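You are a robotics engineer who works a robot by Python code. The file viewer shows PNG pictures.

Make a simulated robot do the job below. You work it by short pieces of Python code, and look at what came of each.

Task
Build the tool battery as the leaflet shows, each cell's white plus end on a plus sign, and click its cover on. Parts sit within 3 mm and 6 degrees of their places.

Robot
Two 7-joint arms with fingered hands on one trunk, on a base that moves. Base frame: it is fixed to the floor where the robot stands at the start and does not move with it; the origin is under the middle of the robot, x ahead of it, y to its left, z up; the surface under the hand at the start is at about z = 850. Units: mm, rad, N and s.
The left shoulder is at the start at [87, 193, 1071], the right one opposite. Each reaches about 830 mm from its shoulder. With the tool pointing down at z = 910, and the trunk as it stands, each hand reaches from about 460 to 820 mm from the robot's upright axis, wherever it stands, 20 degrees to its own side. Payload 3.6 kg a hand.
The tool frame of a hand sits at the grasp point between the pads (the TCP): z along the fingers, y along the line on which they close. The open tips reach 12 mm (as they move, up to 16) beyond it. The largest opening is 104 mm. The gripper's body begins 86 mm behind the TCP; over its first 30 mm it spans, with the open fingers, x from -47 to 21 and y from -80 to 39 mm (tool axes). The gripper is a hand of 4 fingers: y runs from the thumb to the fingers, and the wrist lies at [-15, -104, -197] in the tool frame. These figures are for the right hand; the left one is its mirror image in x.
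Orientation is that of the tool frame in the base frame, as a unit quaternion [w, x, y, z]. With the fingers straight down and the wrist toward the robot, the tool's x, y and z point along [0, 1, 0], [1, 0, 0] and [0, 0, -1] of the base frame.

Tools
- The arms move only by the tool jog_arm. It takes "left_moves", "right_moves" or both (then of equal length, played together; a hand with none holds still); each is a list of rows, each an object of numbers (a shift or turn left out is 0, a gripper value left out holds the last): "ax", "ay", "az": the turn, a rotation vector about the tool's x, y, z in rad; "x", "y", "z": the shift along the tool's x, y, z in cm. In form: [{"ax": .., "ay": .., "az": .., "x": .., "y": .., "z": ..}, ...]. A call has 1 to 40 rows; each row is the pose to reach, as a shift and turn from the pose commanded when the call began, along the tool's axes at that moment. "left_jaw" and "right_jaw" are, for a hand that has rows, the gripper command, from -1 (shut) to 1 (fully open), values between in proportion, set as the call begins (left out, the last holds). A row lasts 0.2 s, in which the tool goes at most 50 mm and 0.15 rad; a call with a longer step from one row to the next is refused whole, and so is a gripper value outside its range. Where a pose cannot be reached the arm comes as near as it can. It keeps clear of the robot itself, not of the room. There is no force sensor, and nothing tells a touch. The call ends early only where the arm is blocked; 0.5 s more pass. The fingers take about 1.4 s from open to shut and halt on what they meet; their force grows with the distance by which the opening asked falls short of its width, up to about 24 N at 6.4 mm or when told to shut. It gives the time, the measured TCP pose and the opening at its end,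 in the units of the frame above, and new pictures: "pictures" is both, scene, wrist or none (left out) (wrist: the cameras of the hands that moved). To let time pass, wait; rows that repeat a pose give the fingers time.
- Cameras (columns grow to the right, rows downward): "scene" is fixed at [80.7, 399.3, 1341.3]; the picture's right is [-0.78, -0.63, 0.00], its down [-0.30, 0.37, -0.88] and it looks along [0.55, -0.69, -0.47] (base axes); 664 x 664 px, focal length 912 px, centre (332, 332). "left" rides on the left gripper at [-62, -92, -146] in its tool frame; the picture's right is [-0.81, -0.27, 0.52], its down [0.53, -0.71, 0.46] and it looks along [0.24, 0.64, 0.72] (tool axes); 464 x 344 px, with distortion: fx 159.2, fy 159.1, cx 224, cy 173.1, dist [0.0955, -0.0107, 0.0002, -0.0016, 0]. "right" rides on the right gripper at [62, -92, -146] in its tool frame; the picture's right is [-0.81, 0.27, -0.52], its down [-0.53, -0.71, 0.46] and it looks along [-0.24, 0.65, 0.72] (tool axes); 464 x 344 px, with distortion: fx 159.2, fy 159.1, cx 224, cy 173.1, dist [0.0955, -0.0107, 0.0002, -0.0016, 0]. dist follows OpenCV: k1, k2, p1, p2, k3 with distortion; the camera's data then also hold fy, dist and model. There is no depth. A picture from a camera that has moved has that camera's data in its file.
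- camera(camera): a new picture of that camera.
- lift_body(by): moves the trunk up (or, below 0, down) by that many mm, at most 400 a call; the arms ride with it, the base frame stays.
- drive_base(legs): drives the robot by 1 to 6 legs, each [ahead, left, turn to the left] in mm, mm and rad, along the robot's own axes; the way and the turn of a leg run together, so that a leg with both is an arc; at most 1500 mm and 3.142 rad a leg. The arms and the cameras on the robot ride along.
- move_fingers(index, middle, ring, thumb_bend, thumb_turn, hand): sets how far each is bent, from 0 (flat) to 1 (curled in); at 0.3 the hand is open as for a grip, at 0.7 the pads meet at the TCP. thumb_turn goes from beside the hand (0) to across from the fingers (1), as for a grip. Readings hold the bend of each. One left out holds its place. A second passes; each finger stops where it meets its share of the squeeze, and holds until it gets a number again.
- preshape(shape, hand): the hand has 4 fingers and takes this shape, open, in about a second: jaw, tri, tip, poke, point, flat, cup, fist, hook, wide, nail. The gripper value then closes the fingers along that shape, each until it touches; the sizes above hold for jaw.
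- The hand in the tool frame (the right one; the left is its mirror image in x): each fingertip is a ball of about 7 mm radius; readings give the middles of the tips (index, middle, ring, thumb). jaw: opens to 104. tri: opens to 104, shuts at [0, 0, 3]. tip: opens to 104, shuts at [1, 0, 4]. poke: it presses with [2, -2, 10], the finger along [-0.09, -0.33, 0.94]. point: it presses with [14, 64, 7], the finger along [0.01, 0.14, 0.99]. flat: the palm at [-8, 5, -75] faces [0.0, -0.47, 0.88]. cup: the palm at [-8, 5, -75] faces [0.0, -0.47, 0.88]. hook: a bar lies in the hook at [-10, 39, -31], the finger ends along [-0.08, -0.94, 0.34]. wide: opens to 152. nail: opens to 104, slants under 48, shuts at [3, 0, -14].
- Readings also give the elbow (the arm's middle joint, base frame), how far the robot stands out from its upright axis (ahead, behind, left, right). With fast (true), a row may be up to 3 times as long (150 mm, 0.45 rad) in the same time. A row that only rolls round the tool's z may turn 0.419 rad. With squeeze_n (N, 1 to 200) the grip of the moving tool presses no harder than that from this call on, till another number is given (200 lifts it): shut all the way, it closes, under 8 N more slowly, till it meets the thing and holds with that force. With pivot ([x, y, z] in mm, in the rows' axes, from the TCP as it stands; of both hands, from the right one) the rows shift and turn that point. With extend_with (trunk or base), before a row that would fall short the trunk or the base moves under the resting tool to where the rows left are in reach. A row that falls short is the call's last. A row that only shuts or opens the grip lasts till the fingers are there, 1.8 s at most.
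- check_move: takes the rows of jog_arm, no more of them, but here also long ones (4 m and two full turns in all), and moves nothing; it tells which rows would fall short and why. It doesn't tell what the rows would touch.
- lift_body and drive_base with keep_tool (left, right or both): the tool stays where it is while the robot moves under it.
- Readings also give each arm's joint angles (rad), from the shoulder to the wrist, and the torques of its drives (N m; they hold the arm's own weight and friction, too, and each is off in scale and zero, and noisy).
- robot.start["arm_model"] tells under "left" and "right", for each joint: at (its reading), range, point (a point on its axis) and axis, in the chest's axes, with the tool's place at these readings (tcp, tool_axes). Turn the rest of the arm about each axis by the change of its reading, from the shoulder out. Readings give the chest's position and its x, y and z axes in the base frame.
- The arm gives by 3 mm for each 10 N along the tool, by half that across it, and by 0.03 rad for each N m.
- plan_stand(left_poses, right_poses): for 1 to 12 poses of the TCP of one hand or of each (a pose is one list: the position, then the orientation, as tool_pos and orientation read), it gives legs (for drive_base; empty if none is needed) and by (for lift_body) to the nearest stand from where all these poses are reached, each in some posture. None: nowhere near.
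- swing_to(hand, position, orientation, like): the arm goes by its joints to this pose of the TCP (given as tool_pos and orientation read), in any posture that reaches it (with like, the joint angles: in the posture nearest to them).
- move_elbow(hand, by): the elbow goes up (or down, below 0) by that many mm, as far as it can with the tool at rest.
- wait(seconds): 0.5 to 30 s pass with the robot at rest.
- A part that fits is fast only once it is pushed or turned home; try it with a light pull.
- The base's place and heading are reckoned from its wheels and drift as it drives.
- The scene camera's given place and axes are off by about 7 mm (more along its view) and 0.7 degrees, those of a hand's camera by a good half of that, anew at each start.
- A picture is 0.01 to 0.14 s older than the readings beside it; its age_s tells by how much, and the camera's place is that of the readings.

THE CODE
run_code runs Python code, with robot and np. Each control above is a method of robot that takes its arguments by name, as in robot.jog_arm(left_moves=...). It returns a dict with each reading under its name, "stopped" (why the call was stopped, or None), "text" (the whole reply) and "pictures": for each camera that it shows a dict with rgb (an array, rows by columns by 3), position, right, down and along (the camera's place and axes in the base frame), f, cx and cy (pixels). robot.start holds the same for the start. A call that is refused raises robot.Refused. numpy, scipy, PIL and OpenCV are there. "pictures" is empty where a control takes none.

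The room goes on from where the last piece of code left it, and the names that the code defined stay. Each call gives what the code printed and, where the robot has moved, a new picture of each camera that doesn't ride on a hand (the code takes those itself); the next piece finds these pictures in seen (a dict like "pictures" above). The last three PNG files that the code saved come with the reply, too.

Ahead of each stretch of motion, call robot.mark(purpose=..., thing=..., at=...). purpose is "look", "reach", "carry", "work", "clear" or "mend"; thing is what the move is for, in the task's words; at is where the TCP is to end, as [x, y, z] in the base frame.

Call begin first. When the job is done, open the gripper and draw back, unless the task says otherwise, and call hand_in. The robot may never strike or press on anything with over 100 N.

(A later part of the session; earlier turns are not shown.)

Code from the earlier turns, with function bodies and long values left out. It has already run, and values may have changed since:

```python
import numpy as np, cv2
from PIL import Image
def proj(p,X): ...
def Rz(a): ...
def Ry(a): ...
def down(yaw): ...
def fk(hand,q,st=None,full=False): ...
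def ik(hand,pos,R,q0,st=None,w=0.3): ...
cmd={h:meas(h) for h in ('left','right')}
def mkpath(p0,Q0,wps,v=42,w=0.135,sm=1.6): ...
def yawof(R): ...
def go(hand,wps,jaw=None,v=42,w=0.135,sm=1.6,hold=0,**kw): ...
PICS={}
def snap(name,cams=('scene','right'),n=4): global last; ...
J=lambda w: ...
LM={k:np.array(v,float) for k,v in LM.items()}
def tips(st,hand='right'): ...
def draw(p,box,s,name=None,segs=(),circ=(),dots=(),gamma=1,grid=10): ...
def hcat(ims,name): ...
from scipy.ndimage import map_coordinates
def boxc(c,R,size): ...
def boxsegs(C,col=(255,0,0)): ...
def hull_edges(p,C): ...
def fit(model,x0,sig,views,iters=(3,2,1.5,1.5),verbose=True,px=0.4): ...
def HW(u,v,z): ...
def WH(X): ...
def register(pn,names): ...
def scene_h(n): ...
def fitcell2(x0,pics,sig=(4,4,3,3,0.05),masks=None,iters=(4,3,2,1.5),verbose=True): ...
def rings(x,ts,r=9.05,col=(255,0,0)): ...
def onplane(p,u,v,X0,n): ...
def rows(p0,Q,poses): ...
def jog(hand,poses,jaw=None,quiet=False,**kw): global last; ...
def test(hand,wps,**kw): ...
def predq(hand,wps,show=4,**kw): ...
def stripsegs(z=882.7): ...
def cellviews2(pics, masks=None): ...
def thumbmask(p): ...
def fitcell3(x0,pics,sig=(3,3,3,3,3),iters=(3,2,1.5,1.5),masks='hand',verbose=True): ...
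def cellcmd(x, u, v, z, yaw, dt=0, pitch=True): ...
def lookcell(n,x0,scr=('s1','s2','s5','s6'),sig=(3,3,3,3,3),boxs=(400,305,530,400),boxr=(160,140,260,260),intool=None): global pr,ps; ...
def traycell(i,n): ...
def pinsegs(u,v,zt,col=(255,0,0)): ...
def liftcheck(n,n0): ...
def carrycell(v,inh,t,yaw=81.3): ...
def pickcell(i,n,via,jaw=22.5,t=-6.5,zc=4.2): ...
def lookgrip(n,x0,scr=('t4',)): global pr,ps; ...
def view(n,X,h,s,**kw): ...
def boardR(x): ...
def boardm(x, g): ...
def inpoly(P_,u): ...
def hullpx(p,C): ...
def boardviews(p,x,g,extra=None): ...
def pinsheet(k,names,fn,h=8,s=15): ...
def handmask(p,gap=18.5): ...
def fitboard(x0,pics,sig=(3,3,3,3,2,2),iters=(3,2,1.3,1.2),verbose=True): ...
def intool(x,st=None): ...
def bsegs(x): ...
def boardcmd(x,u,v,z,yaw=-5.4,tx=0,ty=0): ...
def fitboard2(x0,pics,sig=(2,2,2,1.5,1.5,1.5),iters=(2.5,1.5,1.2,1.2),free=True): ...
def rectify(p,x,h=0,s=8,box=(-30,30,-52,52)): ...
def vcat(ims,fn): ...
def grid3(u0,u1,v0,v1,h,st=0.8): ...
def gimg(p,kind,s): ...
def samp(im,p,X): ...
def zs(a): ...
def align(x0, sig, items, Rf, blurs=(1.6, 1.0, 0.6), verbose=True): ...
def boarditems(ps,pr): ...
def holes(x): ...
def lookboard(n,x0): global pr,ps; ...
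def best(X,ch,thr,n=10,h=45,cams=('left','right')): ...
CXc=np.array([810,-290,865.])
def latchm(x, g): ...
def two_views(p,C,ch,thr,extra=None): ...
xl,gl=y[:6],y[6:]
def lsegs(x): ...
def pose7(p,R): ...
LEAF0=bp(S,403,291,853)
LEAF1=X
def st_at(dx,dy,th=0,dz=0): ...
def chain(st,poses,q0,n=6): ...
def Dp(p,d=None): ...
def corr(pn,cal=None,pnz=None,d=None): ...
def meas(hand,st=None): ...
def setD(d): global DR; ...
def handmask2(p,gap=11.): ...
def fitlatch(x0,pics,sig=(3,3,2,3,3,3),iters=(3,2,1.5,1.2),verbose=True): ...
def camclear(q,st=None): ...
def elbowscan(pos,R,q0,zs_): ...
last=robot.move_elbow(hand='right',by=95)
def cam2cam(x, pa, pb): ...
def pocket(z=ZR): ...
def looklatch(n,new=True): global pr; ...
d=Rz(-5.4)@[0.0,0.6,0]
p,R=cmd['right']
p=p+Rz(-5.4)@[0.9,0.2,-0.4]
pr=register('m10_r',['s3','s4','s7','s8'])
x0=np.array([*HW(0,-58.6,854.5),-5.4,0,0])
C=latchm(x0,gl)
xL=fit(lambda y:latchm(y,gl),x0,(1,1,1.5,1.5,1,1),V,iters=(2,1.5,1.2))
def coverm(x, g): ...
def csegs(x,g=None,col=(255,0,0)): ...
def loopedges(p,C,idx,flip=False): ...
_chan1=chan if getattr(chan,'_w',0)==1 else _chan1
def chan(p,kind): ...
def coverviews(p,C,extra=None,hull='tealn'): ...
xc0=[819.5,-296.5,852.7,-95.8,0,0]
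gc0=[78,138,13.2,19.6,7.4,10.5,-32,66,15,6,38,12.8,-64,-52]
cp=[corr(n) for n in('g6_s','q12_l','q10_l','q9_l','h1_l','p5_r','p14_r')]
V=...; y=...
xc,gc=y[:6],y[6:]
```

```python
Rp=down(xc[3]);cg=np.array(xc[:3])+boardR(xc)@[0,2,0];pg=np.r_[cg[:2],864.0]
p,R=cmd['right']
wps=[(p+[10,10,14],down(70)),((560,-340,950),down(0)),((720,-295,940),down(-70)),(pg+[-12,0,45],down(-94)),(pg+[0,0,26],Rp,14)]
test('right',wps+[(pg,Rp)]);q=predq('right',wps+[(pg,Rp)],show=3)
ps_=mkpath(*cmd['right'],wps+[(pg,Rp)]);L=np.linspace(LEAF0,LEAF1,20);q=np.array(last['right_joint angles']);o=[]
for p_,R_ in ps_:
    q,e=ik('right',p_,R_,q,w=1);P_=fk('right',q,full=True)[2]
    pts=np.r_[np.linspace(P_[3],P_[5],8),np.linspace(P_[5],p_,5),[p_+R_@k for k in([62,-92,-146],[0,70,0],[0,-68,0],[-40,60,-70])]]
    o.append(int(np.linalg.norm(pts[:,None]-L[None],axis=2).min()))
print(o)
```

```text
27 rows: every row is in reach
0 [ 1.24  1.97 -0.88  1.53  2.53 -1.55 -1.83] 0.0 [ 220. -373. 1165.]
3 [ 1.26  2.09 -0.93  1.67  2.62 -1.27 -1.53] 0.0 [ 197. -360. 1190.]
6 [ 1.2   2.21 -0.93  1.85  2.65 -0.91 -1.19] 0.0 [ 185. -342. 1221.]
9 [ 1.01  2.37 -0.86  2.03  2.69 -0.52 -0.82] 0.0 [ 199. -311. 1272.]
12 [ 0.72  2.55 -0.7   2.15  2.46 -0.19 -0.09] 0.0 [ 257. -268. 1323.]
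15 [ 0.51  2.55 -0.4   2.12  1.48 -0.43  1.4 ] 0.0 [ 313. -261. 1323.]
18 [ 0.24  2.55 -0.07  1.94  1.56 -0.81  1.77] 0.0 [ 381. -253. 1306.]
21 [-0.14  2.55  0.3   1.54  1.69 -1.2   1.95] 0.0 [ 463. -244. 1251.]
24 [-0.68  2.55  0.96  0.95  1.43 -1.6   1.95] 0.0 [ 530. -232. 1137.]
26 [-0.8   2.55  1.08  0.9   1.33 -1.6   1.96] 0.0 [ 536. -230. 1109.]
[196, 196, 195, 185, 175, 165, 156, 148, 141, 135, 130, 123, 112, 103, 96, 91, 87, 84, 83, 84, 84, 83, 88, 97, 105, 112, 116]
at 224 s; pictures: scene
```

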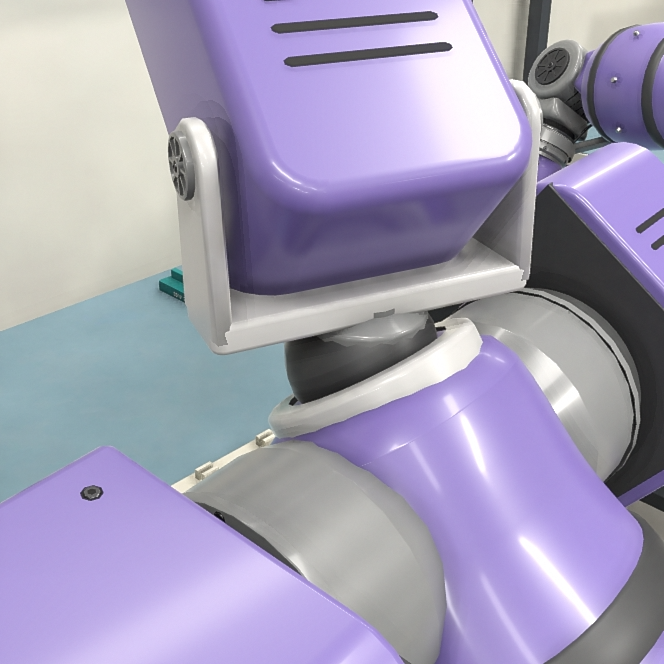

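```python
def simpath(wps,q0=None,start=None,show=4):
    ps_=mkpath(*(start or cmd['right']),wps);q=np.array(last['right_joint angles'] if q0 is None else q0);o=[]
    for i,(p_,R_) in enumerate(ps_):
        q,e=ik('right',p_,R_,q,w=1);P_=fk('right',q,full=True)[2]
        pts=np.r_[np.linspace(P_[3],P_[5],8),np.linspace(P_[5],p_,5),[p_+R_@k for k in([62,-92,-146],[0,70,0],[0,-68,0],[-40,60,-70])]]
        o.append(int(np.linalg.norm(pts[:,None]-L[None],axis=2).min()))
        if i%show==0 or i==len(ps_)-1: print('  ',i,q.round(2),round(e,1),P_[3].round())
    print('  leaflet',min(o));return q
end=[(pg+[-12,4,45],down(-92)),(pg+[0,0,26],Rp,14),(pg,Rp)]
print('A');simpath([(p+[12,10,14],R),((640,-230,950),down(70)),((740,-250,945),down(-10))]+end)
print('B');simpath([(p+[12,10,14],R),((690,-260,950),down(60)),((770,-275,940),down(-20))]+end)
qa=np.array(last['right_joint angles']);qb,e=ik('right',pg+[0,0,70],Rp,np.array([2.15,.68,-1.49,.94,.9,-1.85,1.87]),w=1);print(qb.round(2),e)
for t in np.linspace(0,1,9):
    p_,R_,P_=fk('right',qa+t*(qb-qa),full=True);print(p_.round(),round(yawof(R_)),R_[:,2].round(2),P_[3].round())
```

```text
A
   0 [ 1.23  1.94 -0.83  1.52  2.51 -1.58 -1.82] 0.0 [ 226. -375. 1161.]
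   4 [ 1.26  1.53 -0.42  1.68  2.15 -1.54 -1.09] 0.0 [ 302. -388. 1072.]
   8 [ 1.44  1.34 -0.48  1.74  1.82 -1.42 -0.55] 0.0 [ 347. -377. 1037.]
   12 [ 1.48  1.31 -0.53  1.83  1.47 -1.32  0.05] 0.0 [ 354. -375. 1034.]
   16 [ 1.59  1.16 -0.61  1.83  1.05 -1.51  0.62] 0.0 [ 395. -356. 1018.]
   20 [ 1.68  0.99 -0.71  1.72  0.73 -1.77  1.05] 0.0 [ 441. -327. 1006.]
   24 [ 1.78  0.78 -0.79  1.43  0.49 -1.98  1.38] 0.0 [ 492. -282. 1005.]
   28 [ 1.97  0.62 -1.04  0.96  0.53 -1.96  1.7 ] 0.0 [ 532. -236. 1036.]
   30 [ 1.93  0.59 -1.05  0.9   0.52 -1.9   1.73] 0.0 [ 535. -229. 1024.]
  leaflet 100
B
   0 [ 1.23  1.94 -0.83  1.52  2.51 -1.58 -1.82] 0.0 [ 227. -376. 1161.]
   4 [ 1.36  1.44 -0.44  1.54  2.05 -1.6  -1.06] 0.0 [ 321. -385. 1055.]
   8 [ 1.56  1.22 -0.53  1.56  1.7  -1.47 -0.54] 0.0 [ 378. -365. 1026.]
   12 [ 1.56  1.23 -0.58  1.68  1.36 -1.36  0.07] 0.0 [ 379. -365. 1026.]
   16 [ 1.65  1.1  -0.66  1.7   0.96 -1.52  0.65] 0.0 [ 414. -346. 1016.]
   20 [ 1.73  0.93 -0.75  1.59  0.66 -1.78  1.09] 0.0 [ 458. -315. 1007.]
   24 [ 1.82  0.72 -0.82  1.29  0.44 -1.99  1.44] 0.0 [ 506. -267. 1010.]
   28 [ 1.94  0.59 -1.04  0.9   0.52 -1.92  1.72] 0.0 [ 535. -229. 1029.]
   29 [ 1.92  0.59 -1.04  0.9   0.51 -1.9   1.73] 0.0 [ 535. -229. 1023.]
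  leaflet 98
[ 2.23  0.62 -1.49  0.87  0.9  -1.89  1.78] 0.0017575998977545978
[ 484. -391.  927.] 84 [-0. -0. -1.] [ 227. -376. 1159.]
[ 486. -397.  886.] 67 [-0.29  0.01 -0.96] [ 251. -387. 1115.]
[ 504. -391.  854.] 52 [-0.53  0.06 -0.85] [ 286. -389. 1078.]
[ 536. -376.  831.] 35 [-0.68  0.13 -0.72] [ 328. -383. 1051.]
[ 582. -356.  819.] 11 [-0.74  0.23 -0.63] [ 375. -368. 1036.]
[ 637. -336.  817.] -27 [-0.7   0.31 -0.64] [ 423. -345. 1034.]
[ 699. -319.  831.] -58 [-0.57  0.33 -0.75] [ 468. -314. 1044.]
[ 763. -307.  867.] -78 [-0.33  0.23 -0.91] [ 506. -277. 1065.]
[ 823. -298.  934.] -96 [ 0.  0. -1.] [ 535. -234. 1095.]
at 224 s; pictures: none, as the robot has not moved
```

```python
wps=[(p+[12,10,14],R),((690,-260,950),down(60)),((770,-275,940),down(-20)),(pg+[-12,4,48],down(-90)),(pg+[0,0,27],Rp,14)]
test('right',wps+[(pg,Rp)])
q=simpath(wps+[(pg,Rp)],show=100)
ph=HW(0,2,925)
simpath([(pg+[0,0,30],Rp),((740,-290,925),down(-70)),((560,-325,930),down(-10)),(ph,down(-5.4)),(ph-[0,0,40],down(-5.4))],q0=q,start=(pg,Rp),show=3)
robot.mark(purpose='reach',thing='cover',at=pg.tolist())
go('right',wps,jaw=J(94),sm=1.6)
snap('n1',('scene','right'));pr=corr('n1_r')
draw(pr,(110,110,330,330),5,'a.png',segs=csegs(xc),circ=[(t,7) for t in tips(last)])
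```

```text
30 rows: every row is in reach
   0 [ 1.23  1.94 -0.83  1.52  2.51 -1.58 -1.82] 0.0 [ 227. -376. 1161.]
   29 [ 1.91  0.58 -1.01  0.9   0.49 -1.91  1.72] 0.0 [ 535. -227. 1021.]
  leaflet 98
   0 [ 1.93  0.59 -1.01  0.91  0.49 -1.93  1.71] 0.0 [ 535. -229. 1026.]
   3 [ 1.92  0.91 -1.07  1.49  0.71 -1.99  1.64] 0.0 [ 475. -306. 1036.]
   6 [ 1.83  1.24 -1.01  1.92  0.89 -1.81  1.45] 0.0 [ 388. -364. 1049.]
   9 [ 1.78  1.63 -1.02  2.16  1.1  -1.42  1.15] 0.0 [ 279. -390. 1086.]
   12 [ 1.84  1.98 -1.15  2.25  1.39 -1.03  0.61] 0.0 [ 175. -374. 1117.]
   15 [ 1.93  2.28 -1.39  2.35  1.54 -0.83  0.23] 0.0 [  90. -333. 1121.]
   16 [ 1.93  2.27 -1.44  2.35  1.5  -0.8   0.25] 0.0 [  92. -334. 1120.]
  leaflet 81
t=230.1 stop=None pos=[ 821.9329719  -299.20005834  890.7       ] err=[-1.3 -1.5 -0.3] roterr=[-0.34  0.02  0.03] yaw=-95.9 w=92.9
  q [1.916, 0.518, -0.833, 0.855, 0.3, -1.96, 1.607] tq [18.79, 2.85, 3.7, 4.78, -0.78, -0.24, 0.02] elb [541.9, -211.1, 1017.8] chest [248.6, 115.7, 1084.0]
  tips [[8.8, 53.4, 3.9], [-8.5, 54.2, 3.3], [-25.3, -6.8, -56.0], [-0.4, -55.4, 2.9]] [0.34, 0.34, 0.95, 0.35, 0.98]
at 230 s; pictures: scene, a.png
```

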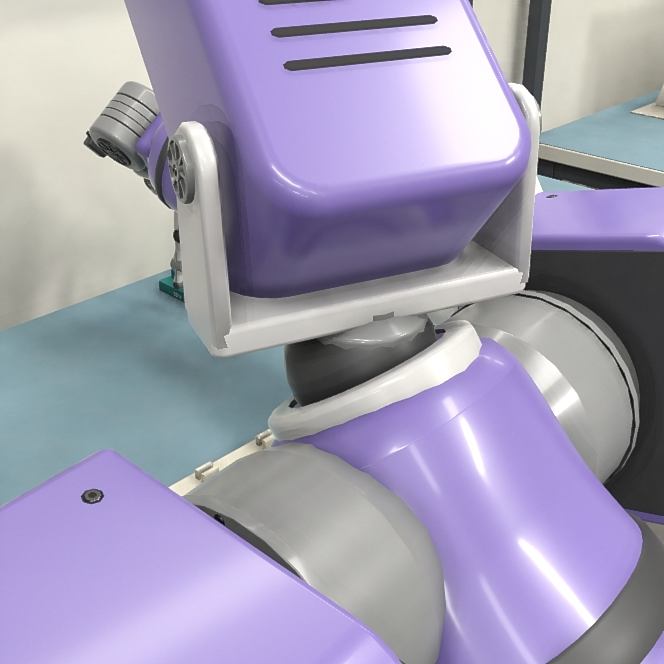

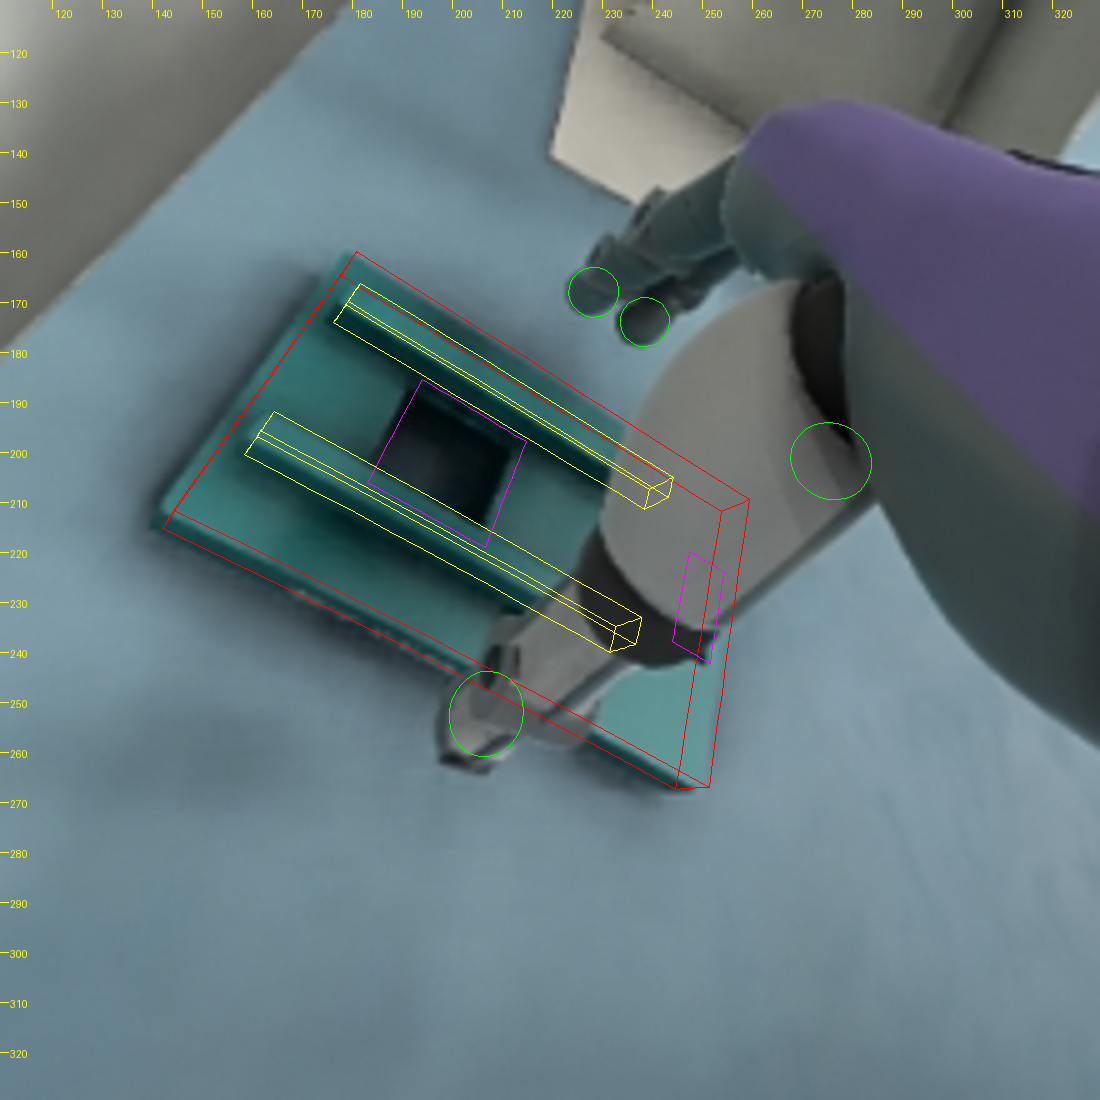

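```python
def pmask(*polys):
    P_=[np.array(q,np.float32) for q in polys];return lambda u:any(inpoly(q,u)>-1.5 for q in P_)
mk=pmask([(234,193),(229,215),(209,233),(197,252),(196,264),(208,267),(229,260),(231,248),(240,244),(253,243),(256,235),(300,200),(260,160)])
def fitcover(x0,pics,masks,sig=(3,3,3,2,1,1),its=((3,2),(1.5,1.2)),gsig=None,verbose=True):
    y=np.r_[x0,gc] if gsig is not None else np.array(x0,float);S=list(sig)+([] if gsig is None else list(gsig))
    m=(lambda y:coverm(y[:6],y[6:])) if gsig is not None else (lambda y:coverm(y,gc))
    for it in its:
        V=sum([coverviews(p,m(y),k) for p,k in zip(pics,masks)],[]);y=fit(m,y,S,V,iters=it,verbose=verbose and it==its[-1])
    return y
x1=fitcover(xc*[1,1,1,1,0,0],[pr],[mk]);pp,R=meas('right');print((x1-xc).round(2),intool(x1)[0].round(1))
x1b=fitcover(xc*[1,1,1,1,0,0],[pr],[mk],sig=(3,3,.02,2,.02,.02));print((x1b-xc).round(2))
draw(pr,(130,150,270,280),8,'a.png',segs=csegs(x1),gamma=.7)
```

```text
x [824.58, -296.67, 851.41, -96.51, -0.71, -0.16]
  sd [0.1, 0.13, 0.23, 0.11, 0.29, 0.16] n/med [(121, 0.13), (82, 0.05), (57, 0.06), (39, 0.82), (24, 1.09), 0]
[ 3.29  0.83 -0.84 -0.53 -1.01 -0.12] [ 2.4 -3.  39.3]
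x [824.68, -296.25, 852.23, -96.21, -0.01, 0.01]
  sd [0.08, 0.04, 0.02, 0.05, 0.02, 0.02] n/med [(122, 0.23), (82, 0.12), (57, 0.17), (40, 0.82), (24, 0.8), 0]
[ 3.39  1.25 -0.01 -0.23 -0.31  0.05]
at 230 s; pictures: a.png
```

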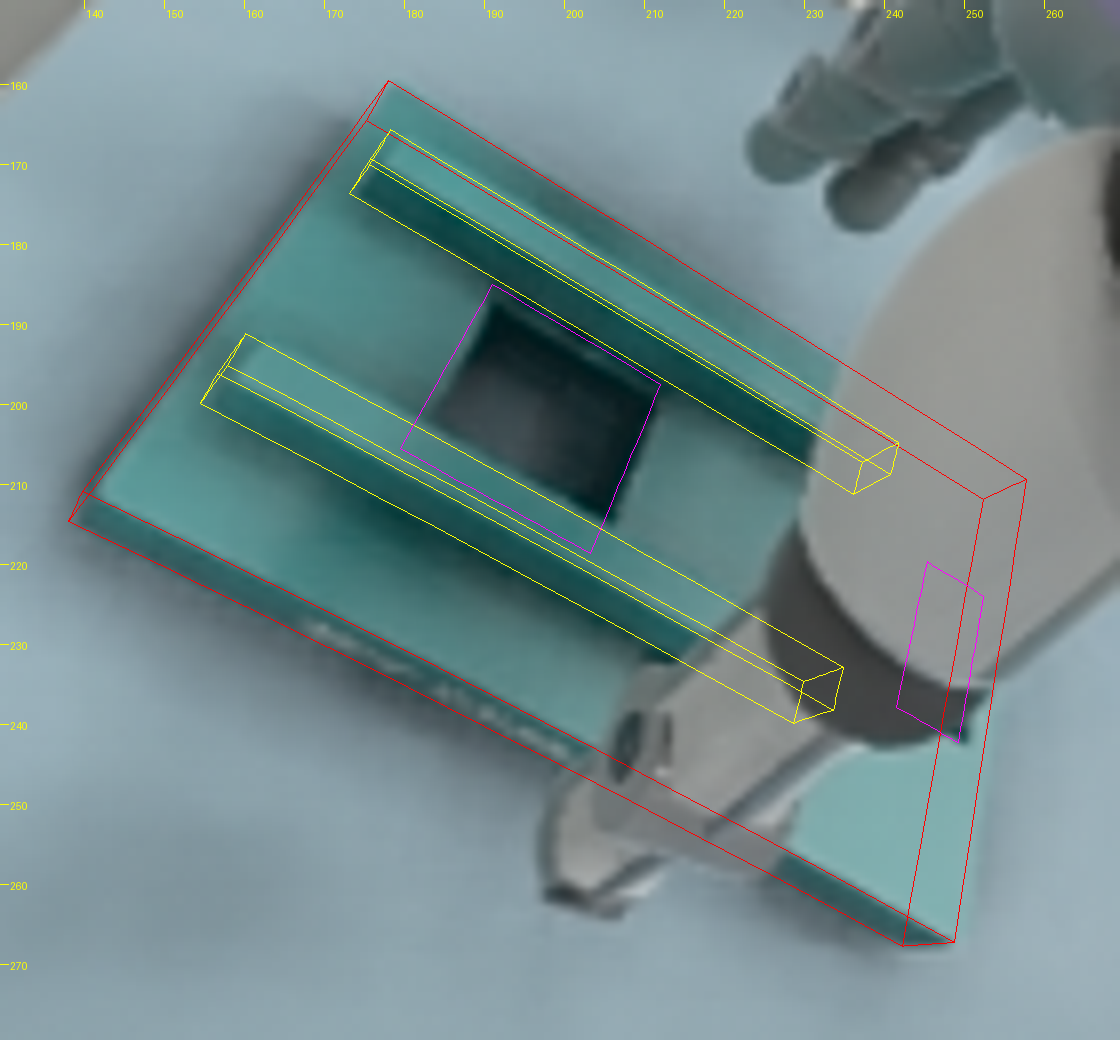

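```python
xs=x1b.copy();xs[0]-=2
y=fitcover(xs,[pr],[mk],sig=(3,3,.3,2,.1,.1),its=((2.5,2),(1.5,1.2)),gsig=[1,1.5,.3,.5,.5,.5,1,1.5,1.5,1.5,1.5,.5,.5,.5])
print((y[:6]-xc).round(2),(y[6:]-gc).round(2))
top=np.array(y[:6]);top[2]+=13.06
vcat([rectify(pr,top,s=7,box=(-46,46,-76,76))],'a.png')
hcat([draw(pr,(132,152,200,222),8,segs=csegs(y[:6],y[6:]),gamma=.7),draw(pr,(215,215,265,275),9,segs=csegs(y[:6],y[6:]),gamma=.7)],'b.png')
im=chan(pr,'tealn')[150:280,130:270];Image.fromarray(np.clip(im*3.5,0,255).astype(np.uint8)).resize((980,910),Image.BICUBIC).save('c.png')
```

```text
x [824.67, -296.32, 852.26, -96.28, -0.03, 0.01, 78.65, 138.86, 12.8, 19.79, 8.33, 12.64, -34.54, 63.88, 15.64, 4.31, 36.48, 12.79, -64.18, -51.66]
  sd [0.27, 0.18, 0.29, 0.06, 0.1, 0.1, 0.22, 0.55, 0.21, 0.07, 0.22, 0.2, 1.0, 1.5, 1.5, 0.3, 0.3, 0.5, 0.5, 0.5] n/med [(125, 0.08), (83, 0.04), (59, 0.06), (55, 0.67), (23, 0.07), 0]
[ 3.38  1.17  0.01 -0.31 -0.33  0.05] [-0.3   0.59 -0.26 -0.19  1.91  1.46  0.    0.   -0.   -1.04 -1.27  0.
  0.    0.  ]
at 230 s; pictures: a.png, b.png, c.png
```

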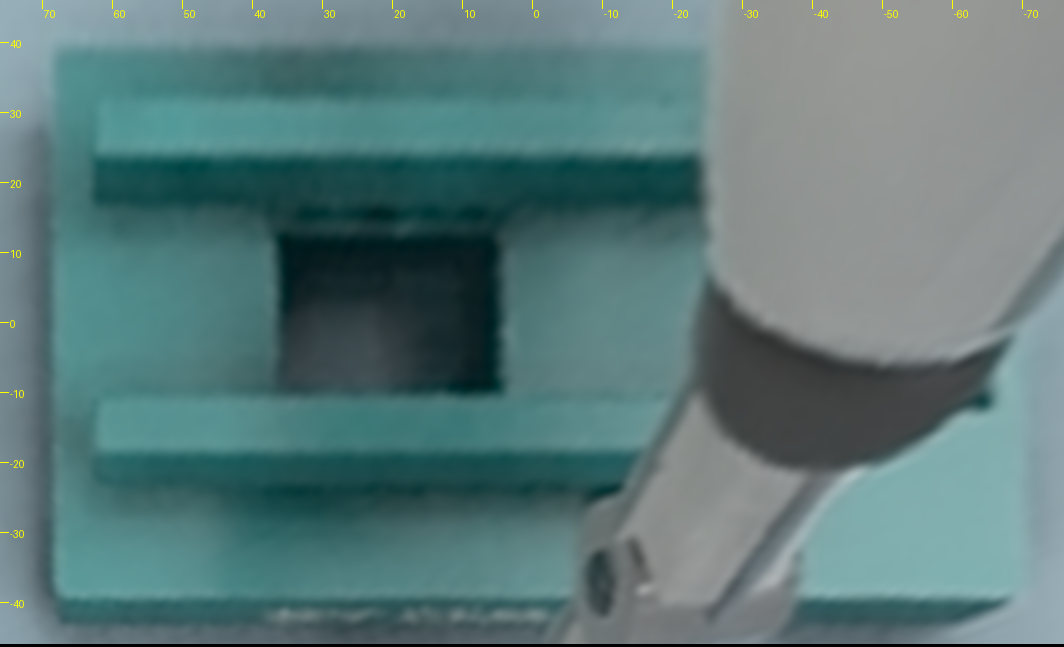

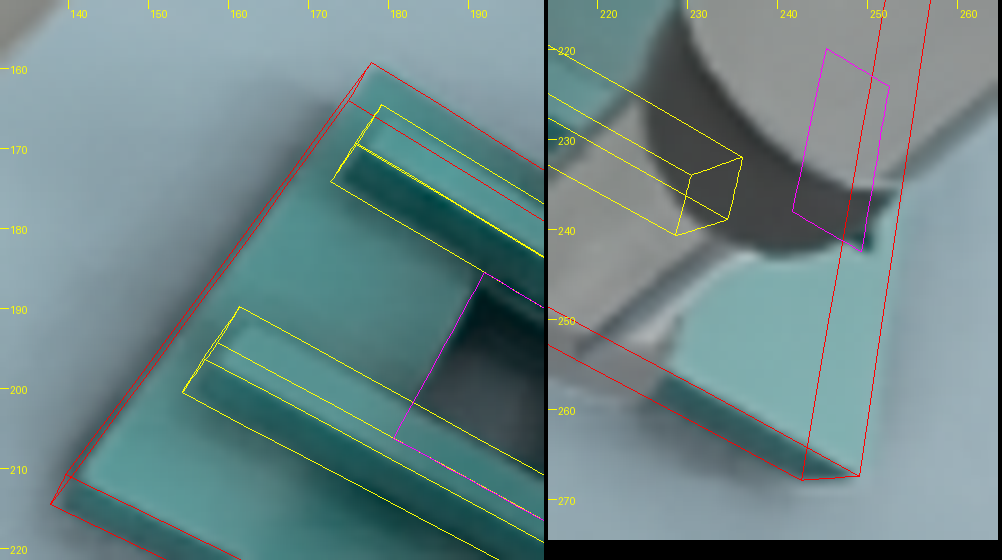

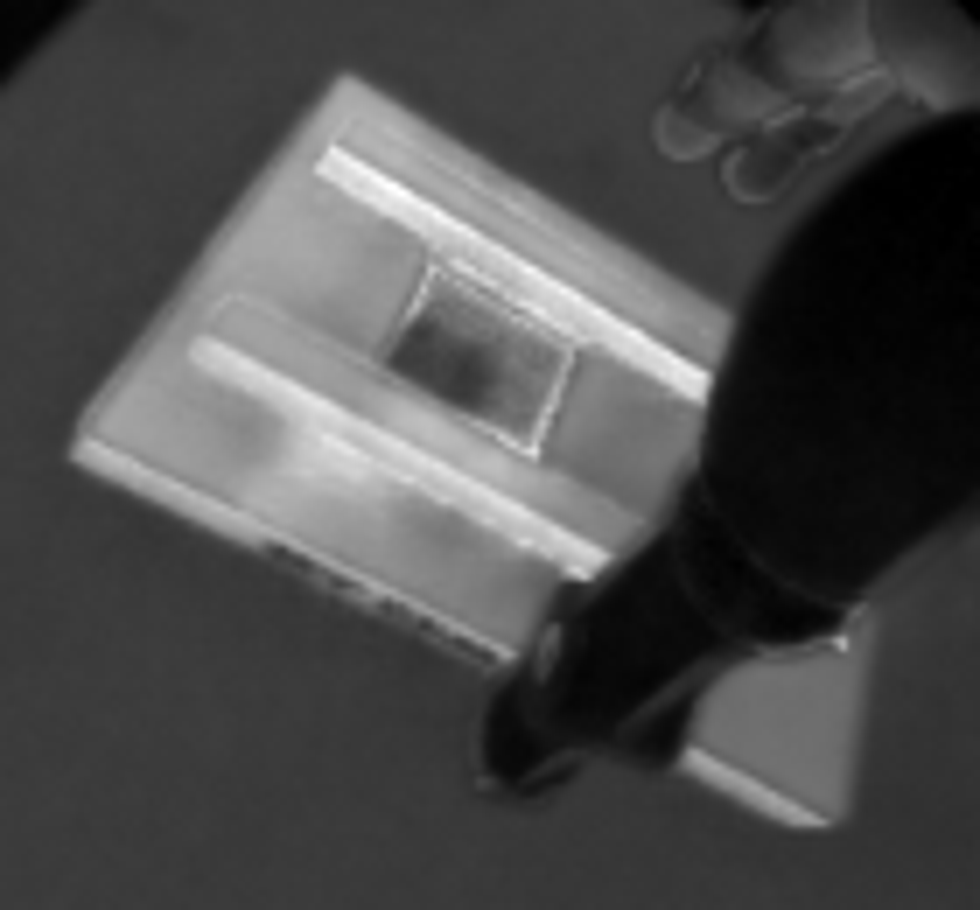

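```python
x1=np.array([823.6,-296.2,852.25,-96.28,0,0]);pp,R=meas('right')
want=x1[:3]-R@[-2,-0.7,0];dl=np.r_[(want-pp)[:2],0];print(dl.round(2))
p,Rc_=cmd['right'];Rc_=Rz(-0.3)@Rc_;pg=np.r_[(p+dl)[:2],863.6]
go('right',[(np.r_[pg[:2],880],Rc_,8),(pg,Rc_,7)],sm=1.0)
snap('n2',('scene','right'));pr=corr('n2_r')
top=x1+[0,0,13.06,0,0,0]
vcat([rectify(pr,top,s=7,box=(-60,60,-76,76))],'a.png')
draw(pr,(130,130,300,300),6,'b.png',segs=csegs(x1),circ=[(t,7) for t in tips(last)],gamma=.7)
```

```text
[3.58 2.1  0.  ]
t=231.5 stop=None pos=[ 825.1397738  -295.30564933  863.8       ] err=[-1.7  0.3  0.2] roterr=[-0.35 -0.1  -0.12] yaw=-96.4 w=92.9
  q [1.883, 0.49, -0.827, 0.806, 0.288, -1.908, 1.635] tq [18.47, 2.92, 3.04, 5.52, -0.83, -0.11, 0.13] elb [545.3, -205.8, 1010.0] chest [248.7, 115.8, 1084.0]
  tips [[8.8, 53.4, 3.9], [-8.5, 54.2, 3.3], [-25.3, -6.8, -56.0], [-0.4, -55.4, 2.9]] [0.34, 0.34, 0.95, 0.35, 0.98]
at 232 s; pictures: scene, a.png, b.png
```

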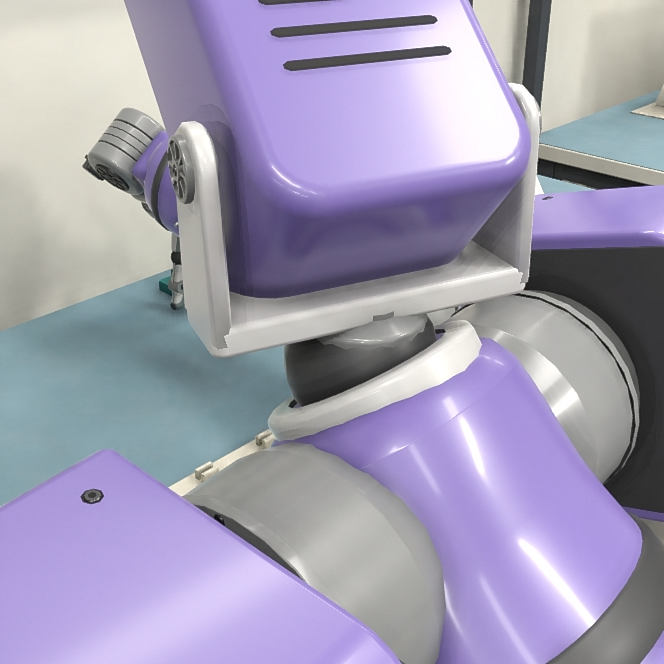

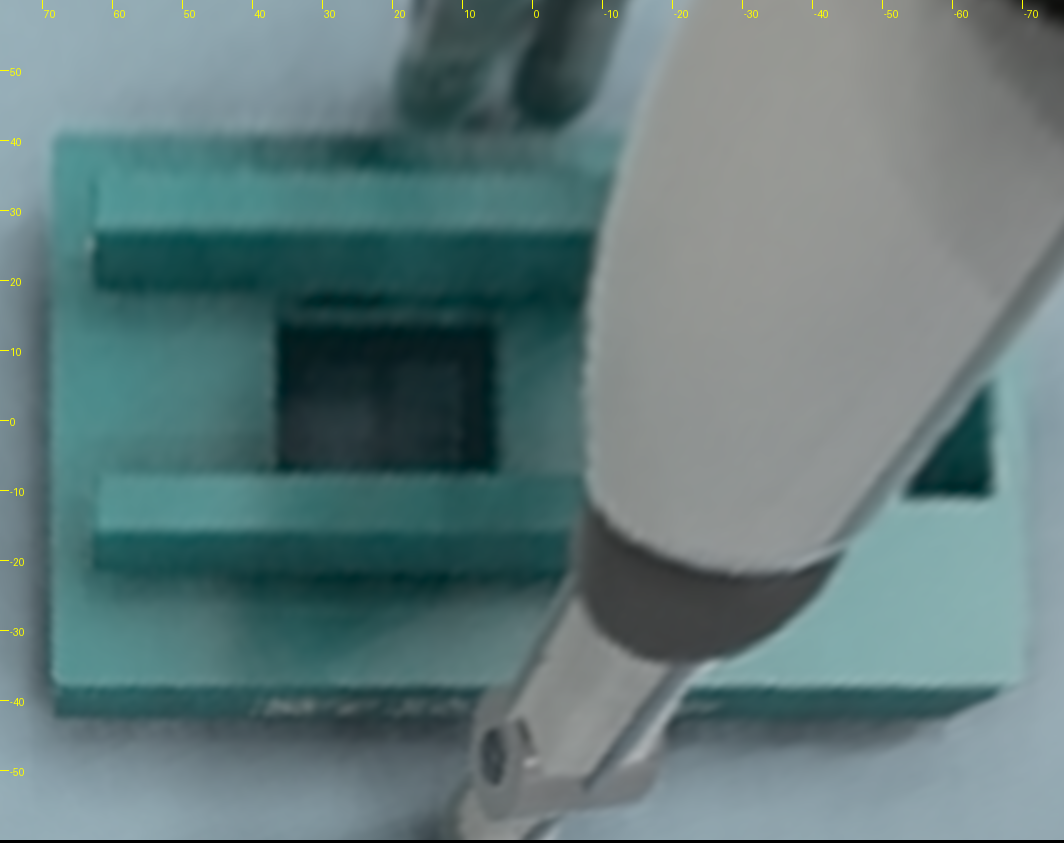

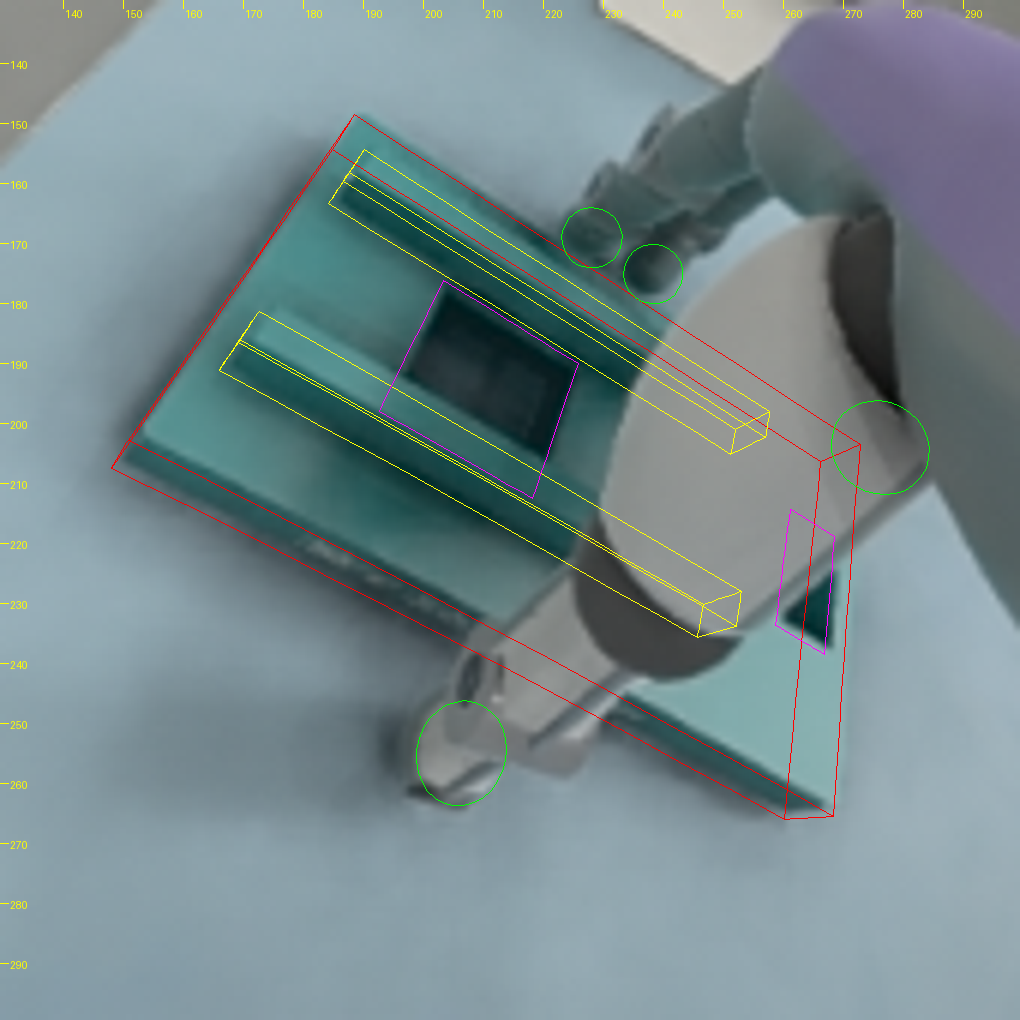

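```python
p,R=cmd['right'];p=p+R@[0,2.2,0]
jog('right',[(p,R)]*5,jaw=-1,squeeze_n=12)
snap('n3',('scene','right'));pr=corr('n3_r')
vcat([rectify(pr,top,s=7,box=(-60,60,-76,76))],'a.png')
hcat([draw(PICS[k],(190,140,280,270),6.5,gamma=.7) for k in('n2_r','n3_r')],'b.png')
hcat([draw(PICS[k],(150,220,195,320),7) for k in('n2_s','n3_s')],'c.png')
```

```text
t=233.0 stop=None pos=[ 825.93331487 -299.00703996  864.3       ] err=[-0.7 -1.2  0.7] roterr=[-0.35 -0.1  -0.12] yaw=-96.4 w=74.6
  q [1.887, 0.49, -0.827, 0.794, 0.286, -1.901, 1.628] tq [19.14, 3.43, 2.54, 5.46, -0.81, -0.24, 0.05] elb [543.2, -204.5, 1015.5] chest [248.7, 115.7, 1084.0]
  tips [[8.1, 45.1, 3.8], [-7.6, 45.8, 3.3], [-24.9, -7.2, -58.8], [0.5, -42.5, 3.3]] [0.4, 0.4, 0.97, 0.43, 0.99]
at 233 s; pictures: scene, a.png, b.png, c.png
```

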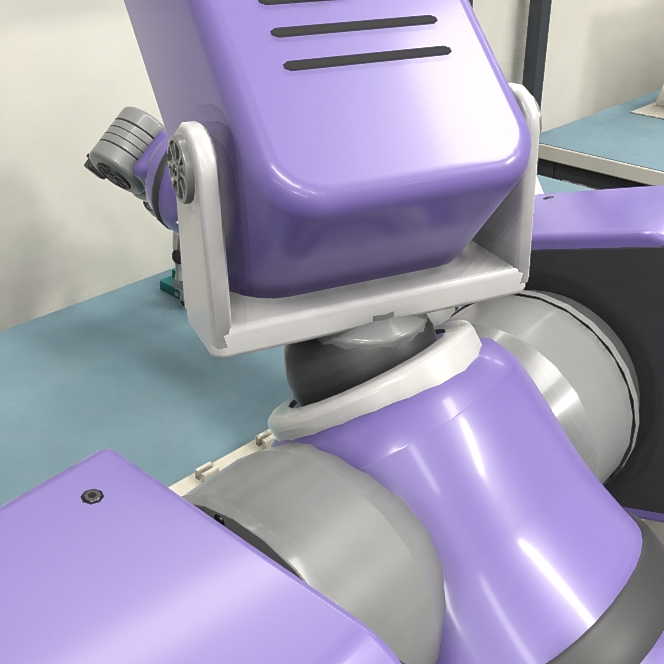

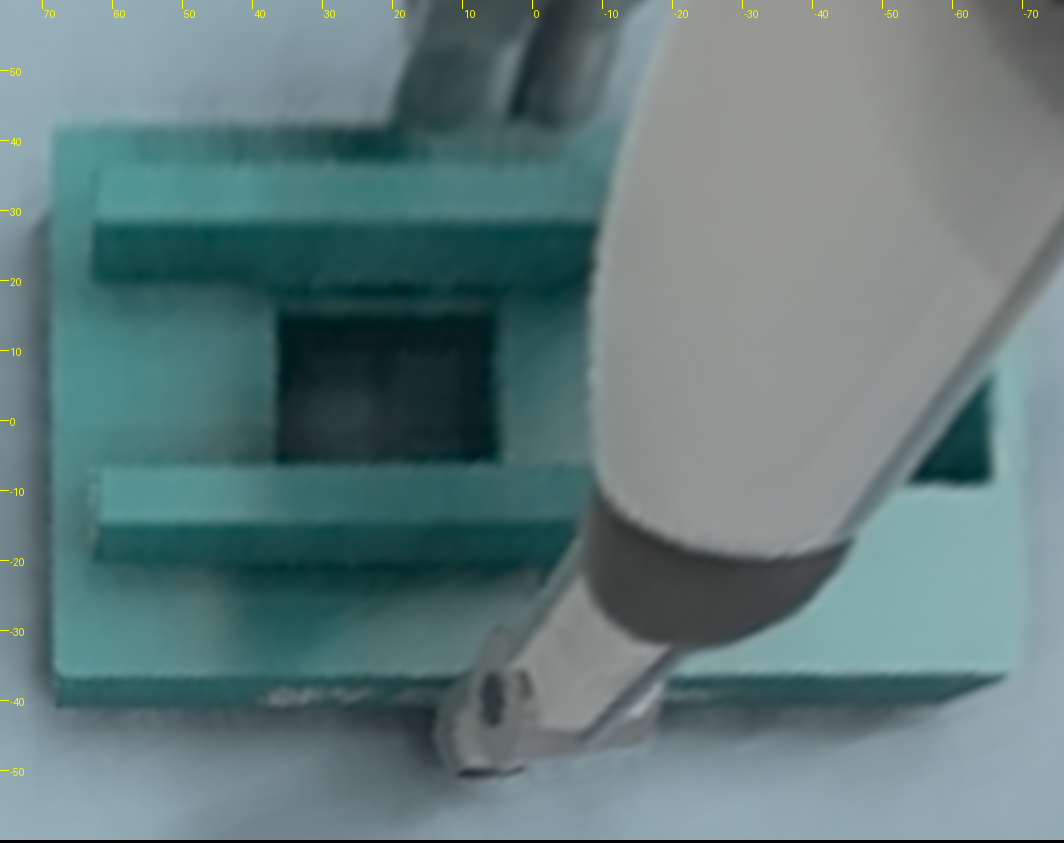

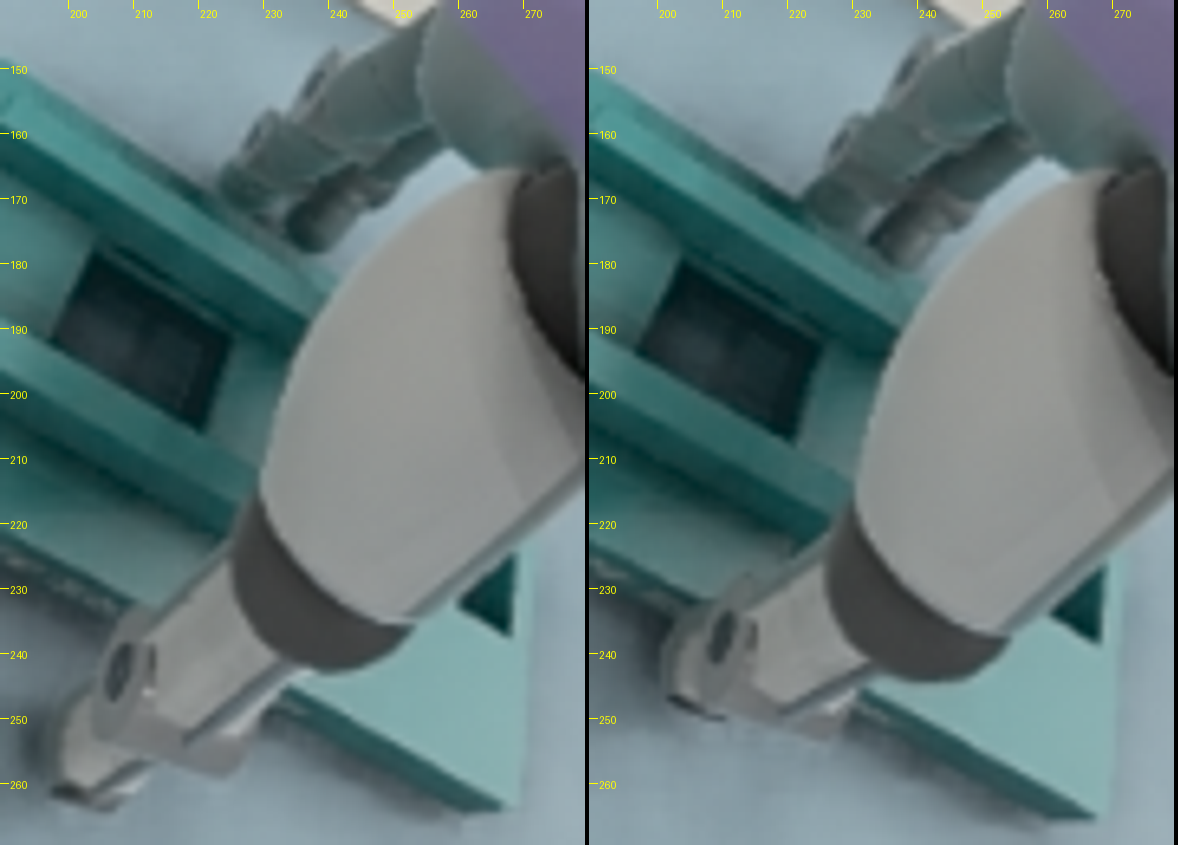

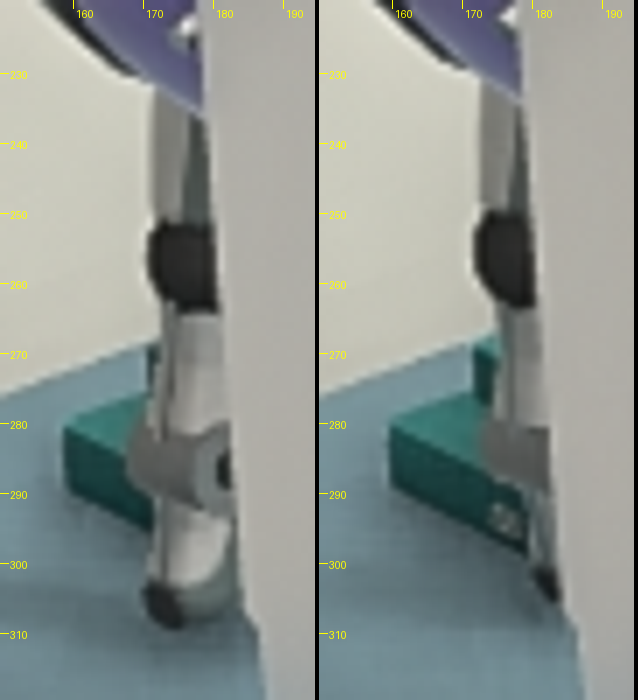

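```python
def rect_arr(p,x,u,v,kind='l'):
    U,V_=np.meshgrid(u,v,indexing='ij');X=np.array(x[:3])+np.c_[U.ravel(),V_.ravel(),np.zeros(U.size)]@boardR(x).T
    q=proj(p,X);im={'l':p['rgb'].mean(2),'R':p['rgb'][...,0],'G':p['rgb'][...,1]}[kind]
    return map_coordinates(im.astype(float),[q[:,1],q[:,0]],order=3).reshape(U.shape)
def edge1(p,x,axis,c,rng,kind='l',w=2.5):
    s=np.arange(c-w-1,c+w+1,0.1);o=np.arange(rng[0],rng[1],0.5)
    pr_=rect_arr(p,x,s,o,kind).mean(1) if axis=='u' else rect_arr(p,x,o,s,kind).mean(0)
    g=np.abs(pr_[10:]-pr_[:-10]);sg=s[5:-5];i=g.argmax();ww=np.clip(g-0.5*g[i],0,None)*(np.abs(sg-sg[i])<1.4)
    return round(float((ww*sg).sum()/ww.sum()),2)
xr3=top.copy();xr3[:3]+=boardR(top)@[2.95,-0.7,0]
def coveredges(p,x):
    return dict(far=[edge1(p,x,'u',39.3,r) for r in((50,66),(25,45))],near=[edge1(p,x,'u',-39.3,r) for r in((45,66),(18,40),(-60,-35))],
      left=[edge1(p,x,'v',69.1,r) for r in((-36,-20),(-10,10),(28,37))],right=[edge1(p,x,'v',-69.1,(-34,-5),'R')],
      win=[edge1(p,x,'v',37.5,(-7,10)),edge1(p,x,'v',5.5,(-7,10))],slot=[edge1(p,x,'u',-12.5,(-62,-55)),edge1(p,x,'v',-64.5,(-11,-3))])
print(coveredges(pr,xr3))
p,R=cmd['right']
robot.mark(purpose='carry',thing='cover',at=HW(0,2,886).tolist())
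go('right',[(p+[-2,0,18],R,8)],sm=1.0)
snap('n4',('right',))
hcat([draw(PICS[k],(140,135,285,280),4.2,gamma=.7) for k in('n3_r','n4_r')],'a.png')
```

```text
{'far': [39.3, 39.34], 'near': [-39.56, -39.45, -39.16], 'left': [69.16, 69.35, 69.46], 'right': [-66.26], 'win': [37.4, 5.44], 'slot': [-12.26, -65.02]}
t=234.3 stop=None pos=[ 823.03314475 -299.10197835  881.1       ] err=[-1.6 -1.3 -0.5] roterr=[-0.24 -0.1  -0.12] yaw=-96.4 w=74.5
  q [1.904, 0.504, -0.82, 0.831, 0.286, -1.943, 1.614] tq [19.56, 2.24, 2.86, 5.1, -0.97, -0.17, 0.03] elb [543.1, -208.4, 1019.8] chest [248.7, 115.7, 1084.0]
  tips [[8.1, 45.1, 3.8], [-7.6, 45.8, 3.3], [-25.6, -4.4, -64.6], [0.5, -42.5, 3.3]] [0.4, 0.4, 1.0, 0.43, 0.99]
at 234 s; pictures: scene, a.png
```

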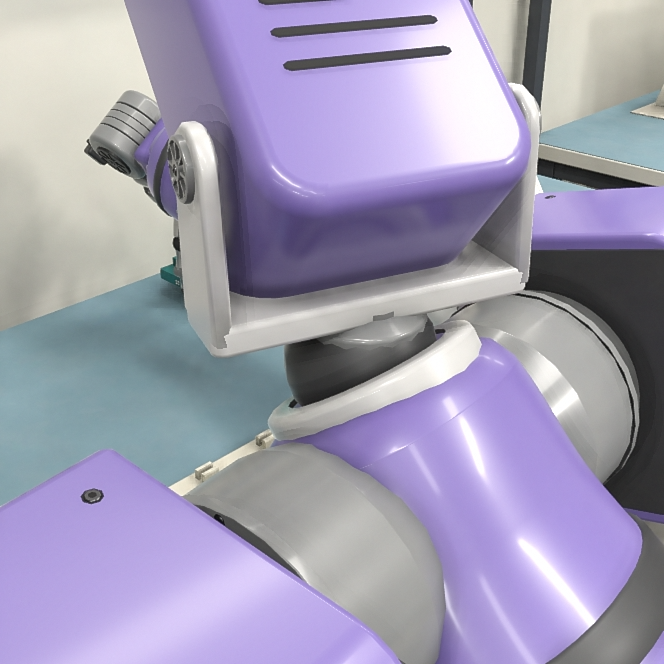

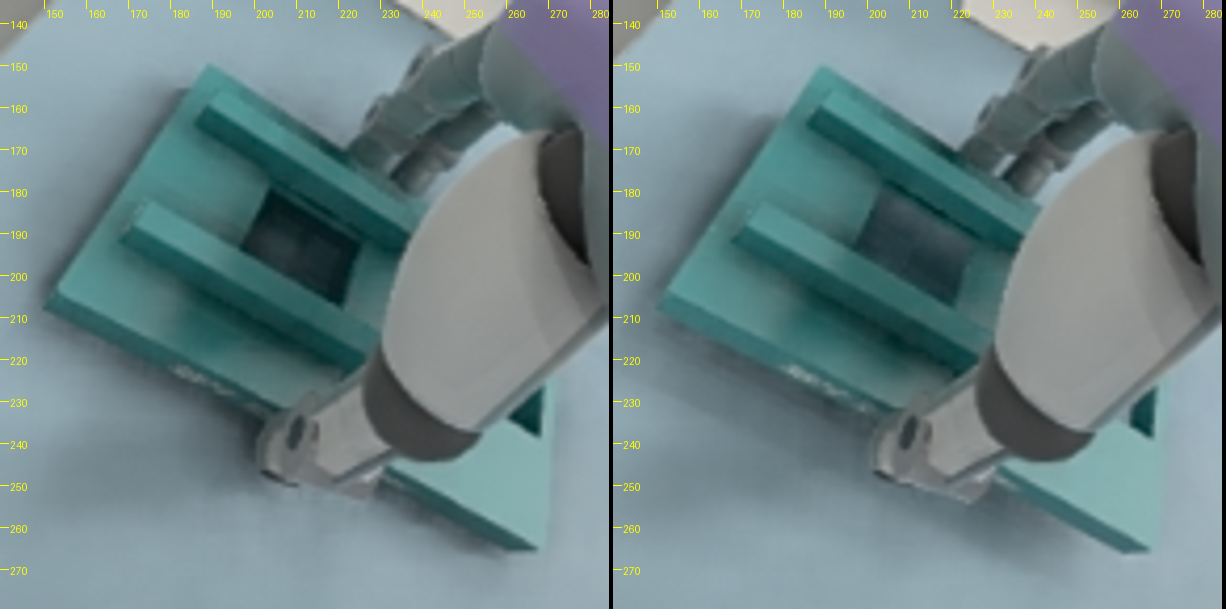

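```python
print(cmd['right'])
print(xr3)
print(meas('right') if True else '')
print(LM)
print([k for k in PICS][-10:])
```

```text
(array([ 824.62062778, -297.79136164,  881.6       ]), array([[ 0.99400125, -0.10936875,  0.        ],
       [-0.10936875, -0.99400125,  0.        ],
       [ 0.        ,  0.        , -1.        ]]))
[ 822.58150789 -299.0557265   865.31        -96.28          0.
    0.        ]
(array([ 823.03314475, -299.10197835,  881.1       ]), array([[ 0.99376113, -0.11151541,  0.00176901],
       [-0.11150743, -0.99375512, -0.00410486],
       [ 0.00221572,  0.003882  , -0.99999001]]))
{'t1': array([574.83368457,  38.48077647, 860.32707826]), 't2': array([ 556.10032886, -162.22491364,  860.2759521 ]), 't3': array([ 429.57995152, -150.47140505,  860.32007284]), 't4': array([448.34034978,  50.25284592, 860.33581208]), 's1': array([ 504.0181373 , -258.01248079,  859.39499858]), 's2': array([ 478.13557823, -255.62552623,  859.39381189]), 's3': array([ 439.66323911, -289.79097204,  859.3576602 ]), 's4': array([ 432.15188491, -371.53350373,  859.31100429]), 's5': array([ 535.69674078, -298.51562346,  859.37996667]), 's7': array([ 489.56638592, -414.64250623,  859.4       ]), 's6': array([ 528.65735063, -380.62923837,  859.36748833]), 's8': array([ 463.78121155, -412.20636534,  859.4       ])}
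['m8_r', 'm9_r', 'm10_r', 'n1_s', 'n1_r', 'n2_s', 'n2_r', 'n3_s', 'n3_r', 'n4_r']
at 234 s; pictures: none, as the robot has not moved
```

```python
p4=corr('n4_r')
x4=cam2cam(xr3,corr('n3_r'),p4)
print(x4, intool(x4))
xu=x4.copy(); xu[:3]-=boardR(x4)@[0,0,13.06]
draw(p4,(100,40,400,300),3.2,'a.png',segs=csegs(xu),gamma=.7)
goal=boardcmd(x4,0,0.1,887.5)
print(goal, WH(goal[0]))
```

```text
[ 818.40851503 -297.96986447  882.68689829  -96.25911148    0.06715736
    0.08904198] (array([-4.71850026, -0.60316614, -1.59971061]), array([[ 0.00249635,  0.99999634,  0.00104748],
       [ 0.99998208, -0.00250202,  0.00543899],
       [ 0.00544159,  0.00103389, -0.99998466]]))
(array([ 483.51030734, -329.34030913,  886.40456038]), array([[ 0.09445438,  0.99552815,  0.00143687],
       [ 0.9955285 , -0.09445252, -0.00131317],
       [-0.00117158,  0.00155448, -0.99999811]])) [ -0.85271092   6.25438479 886.40456038]
at 234 s; pictures: a.png
```

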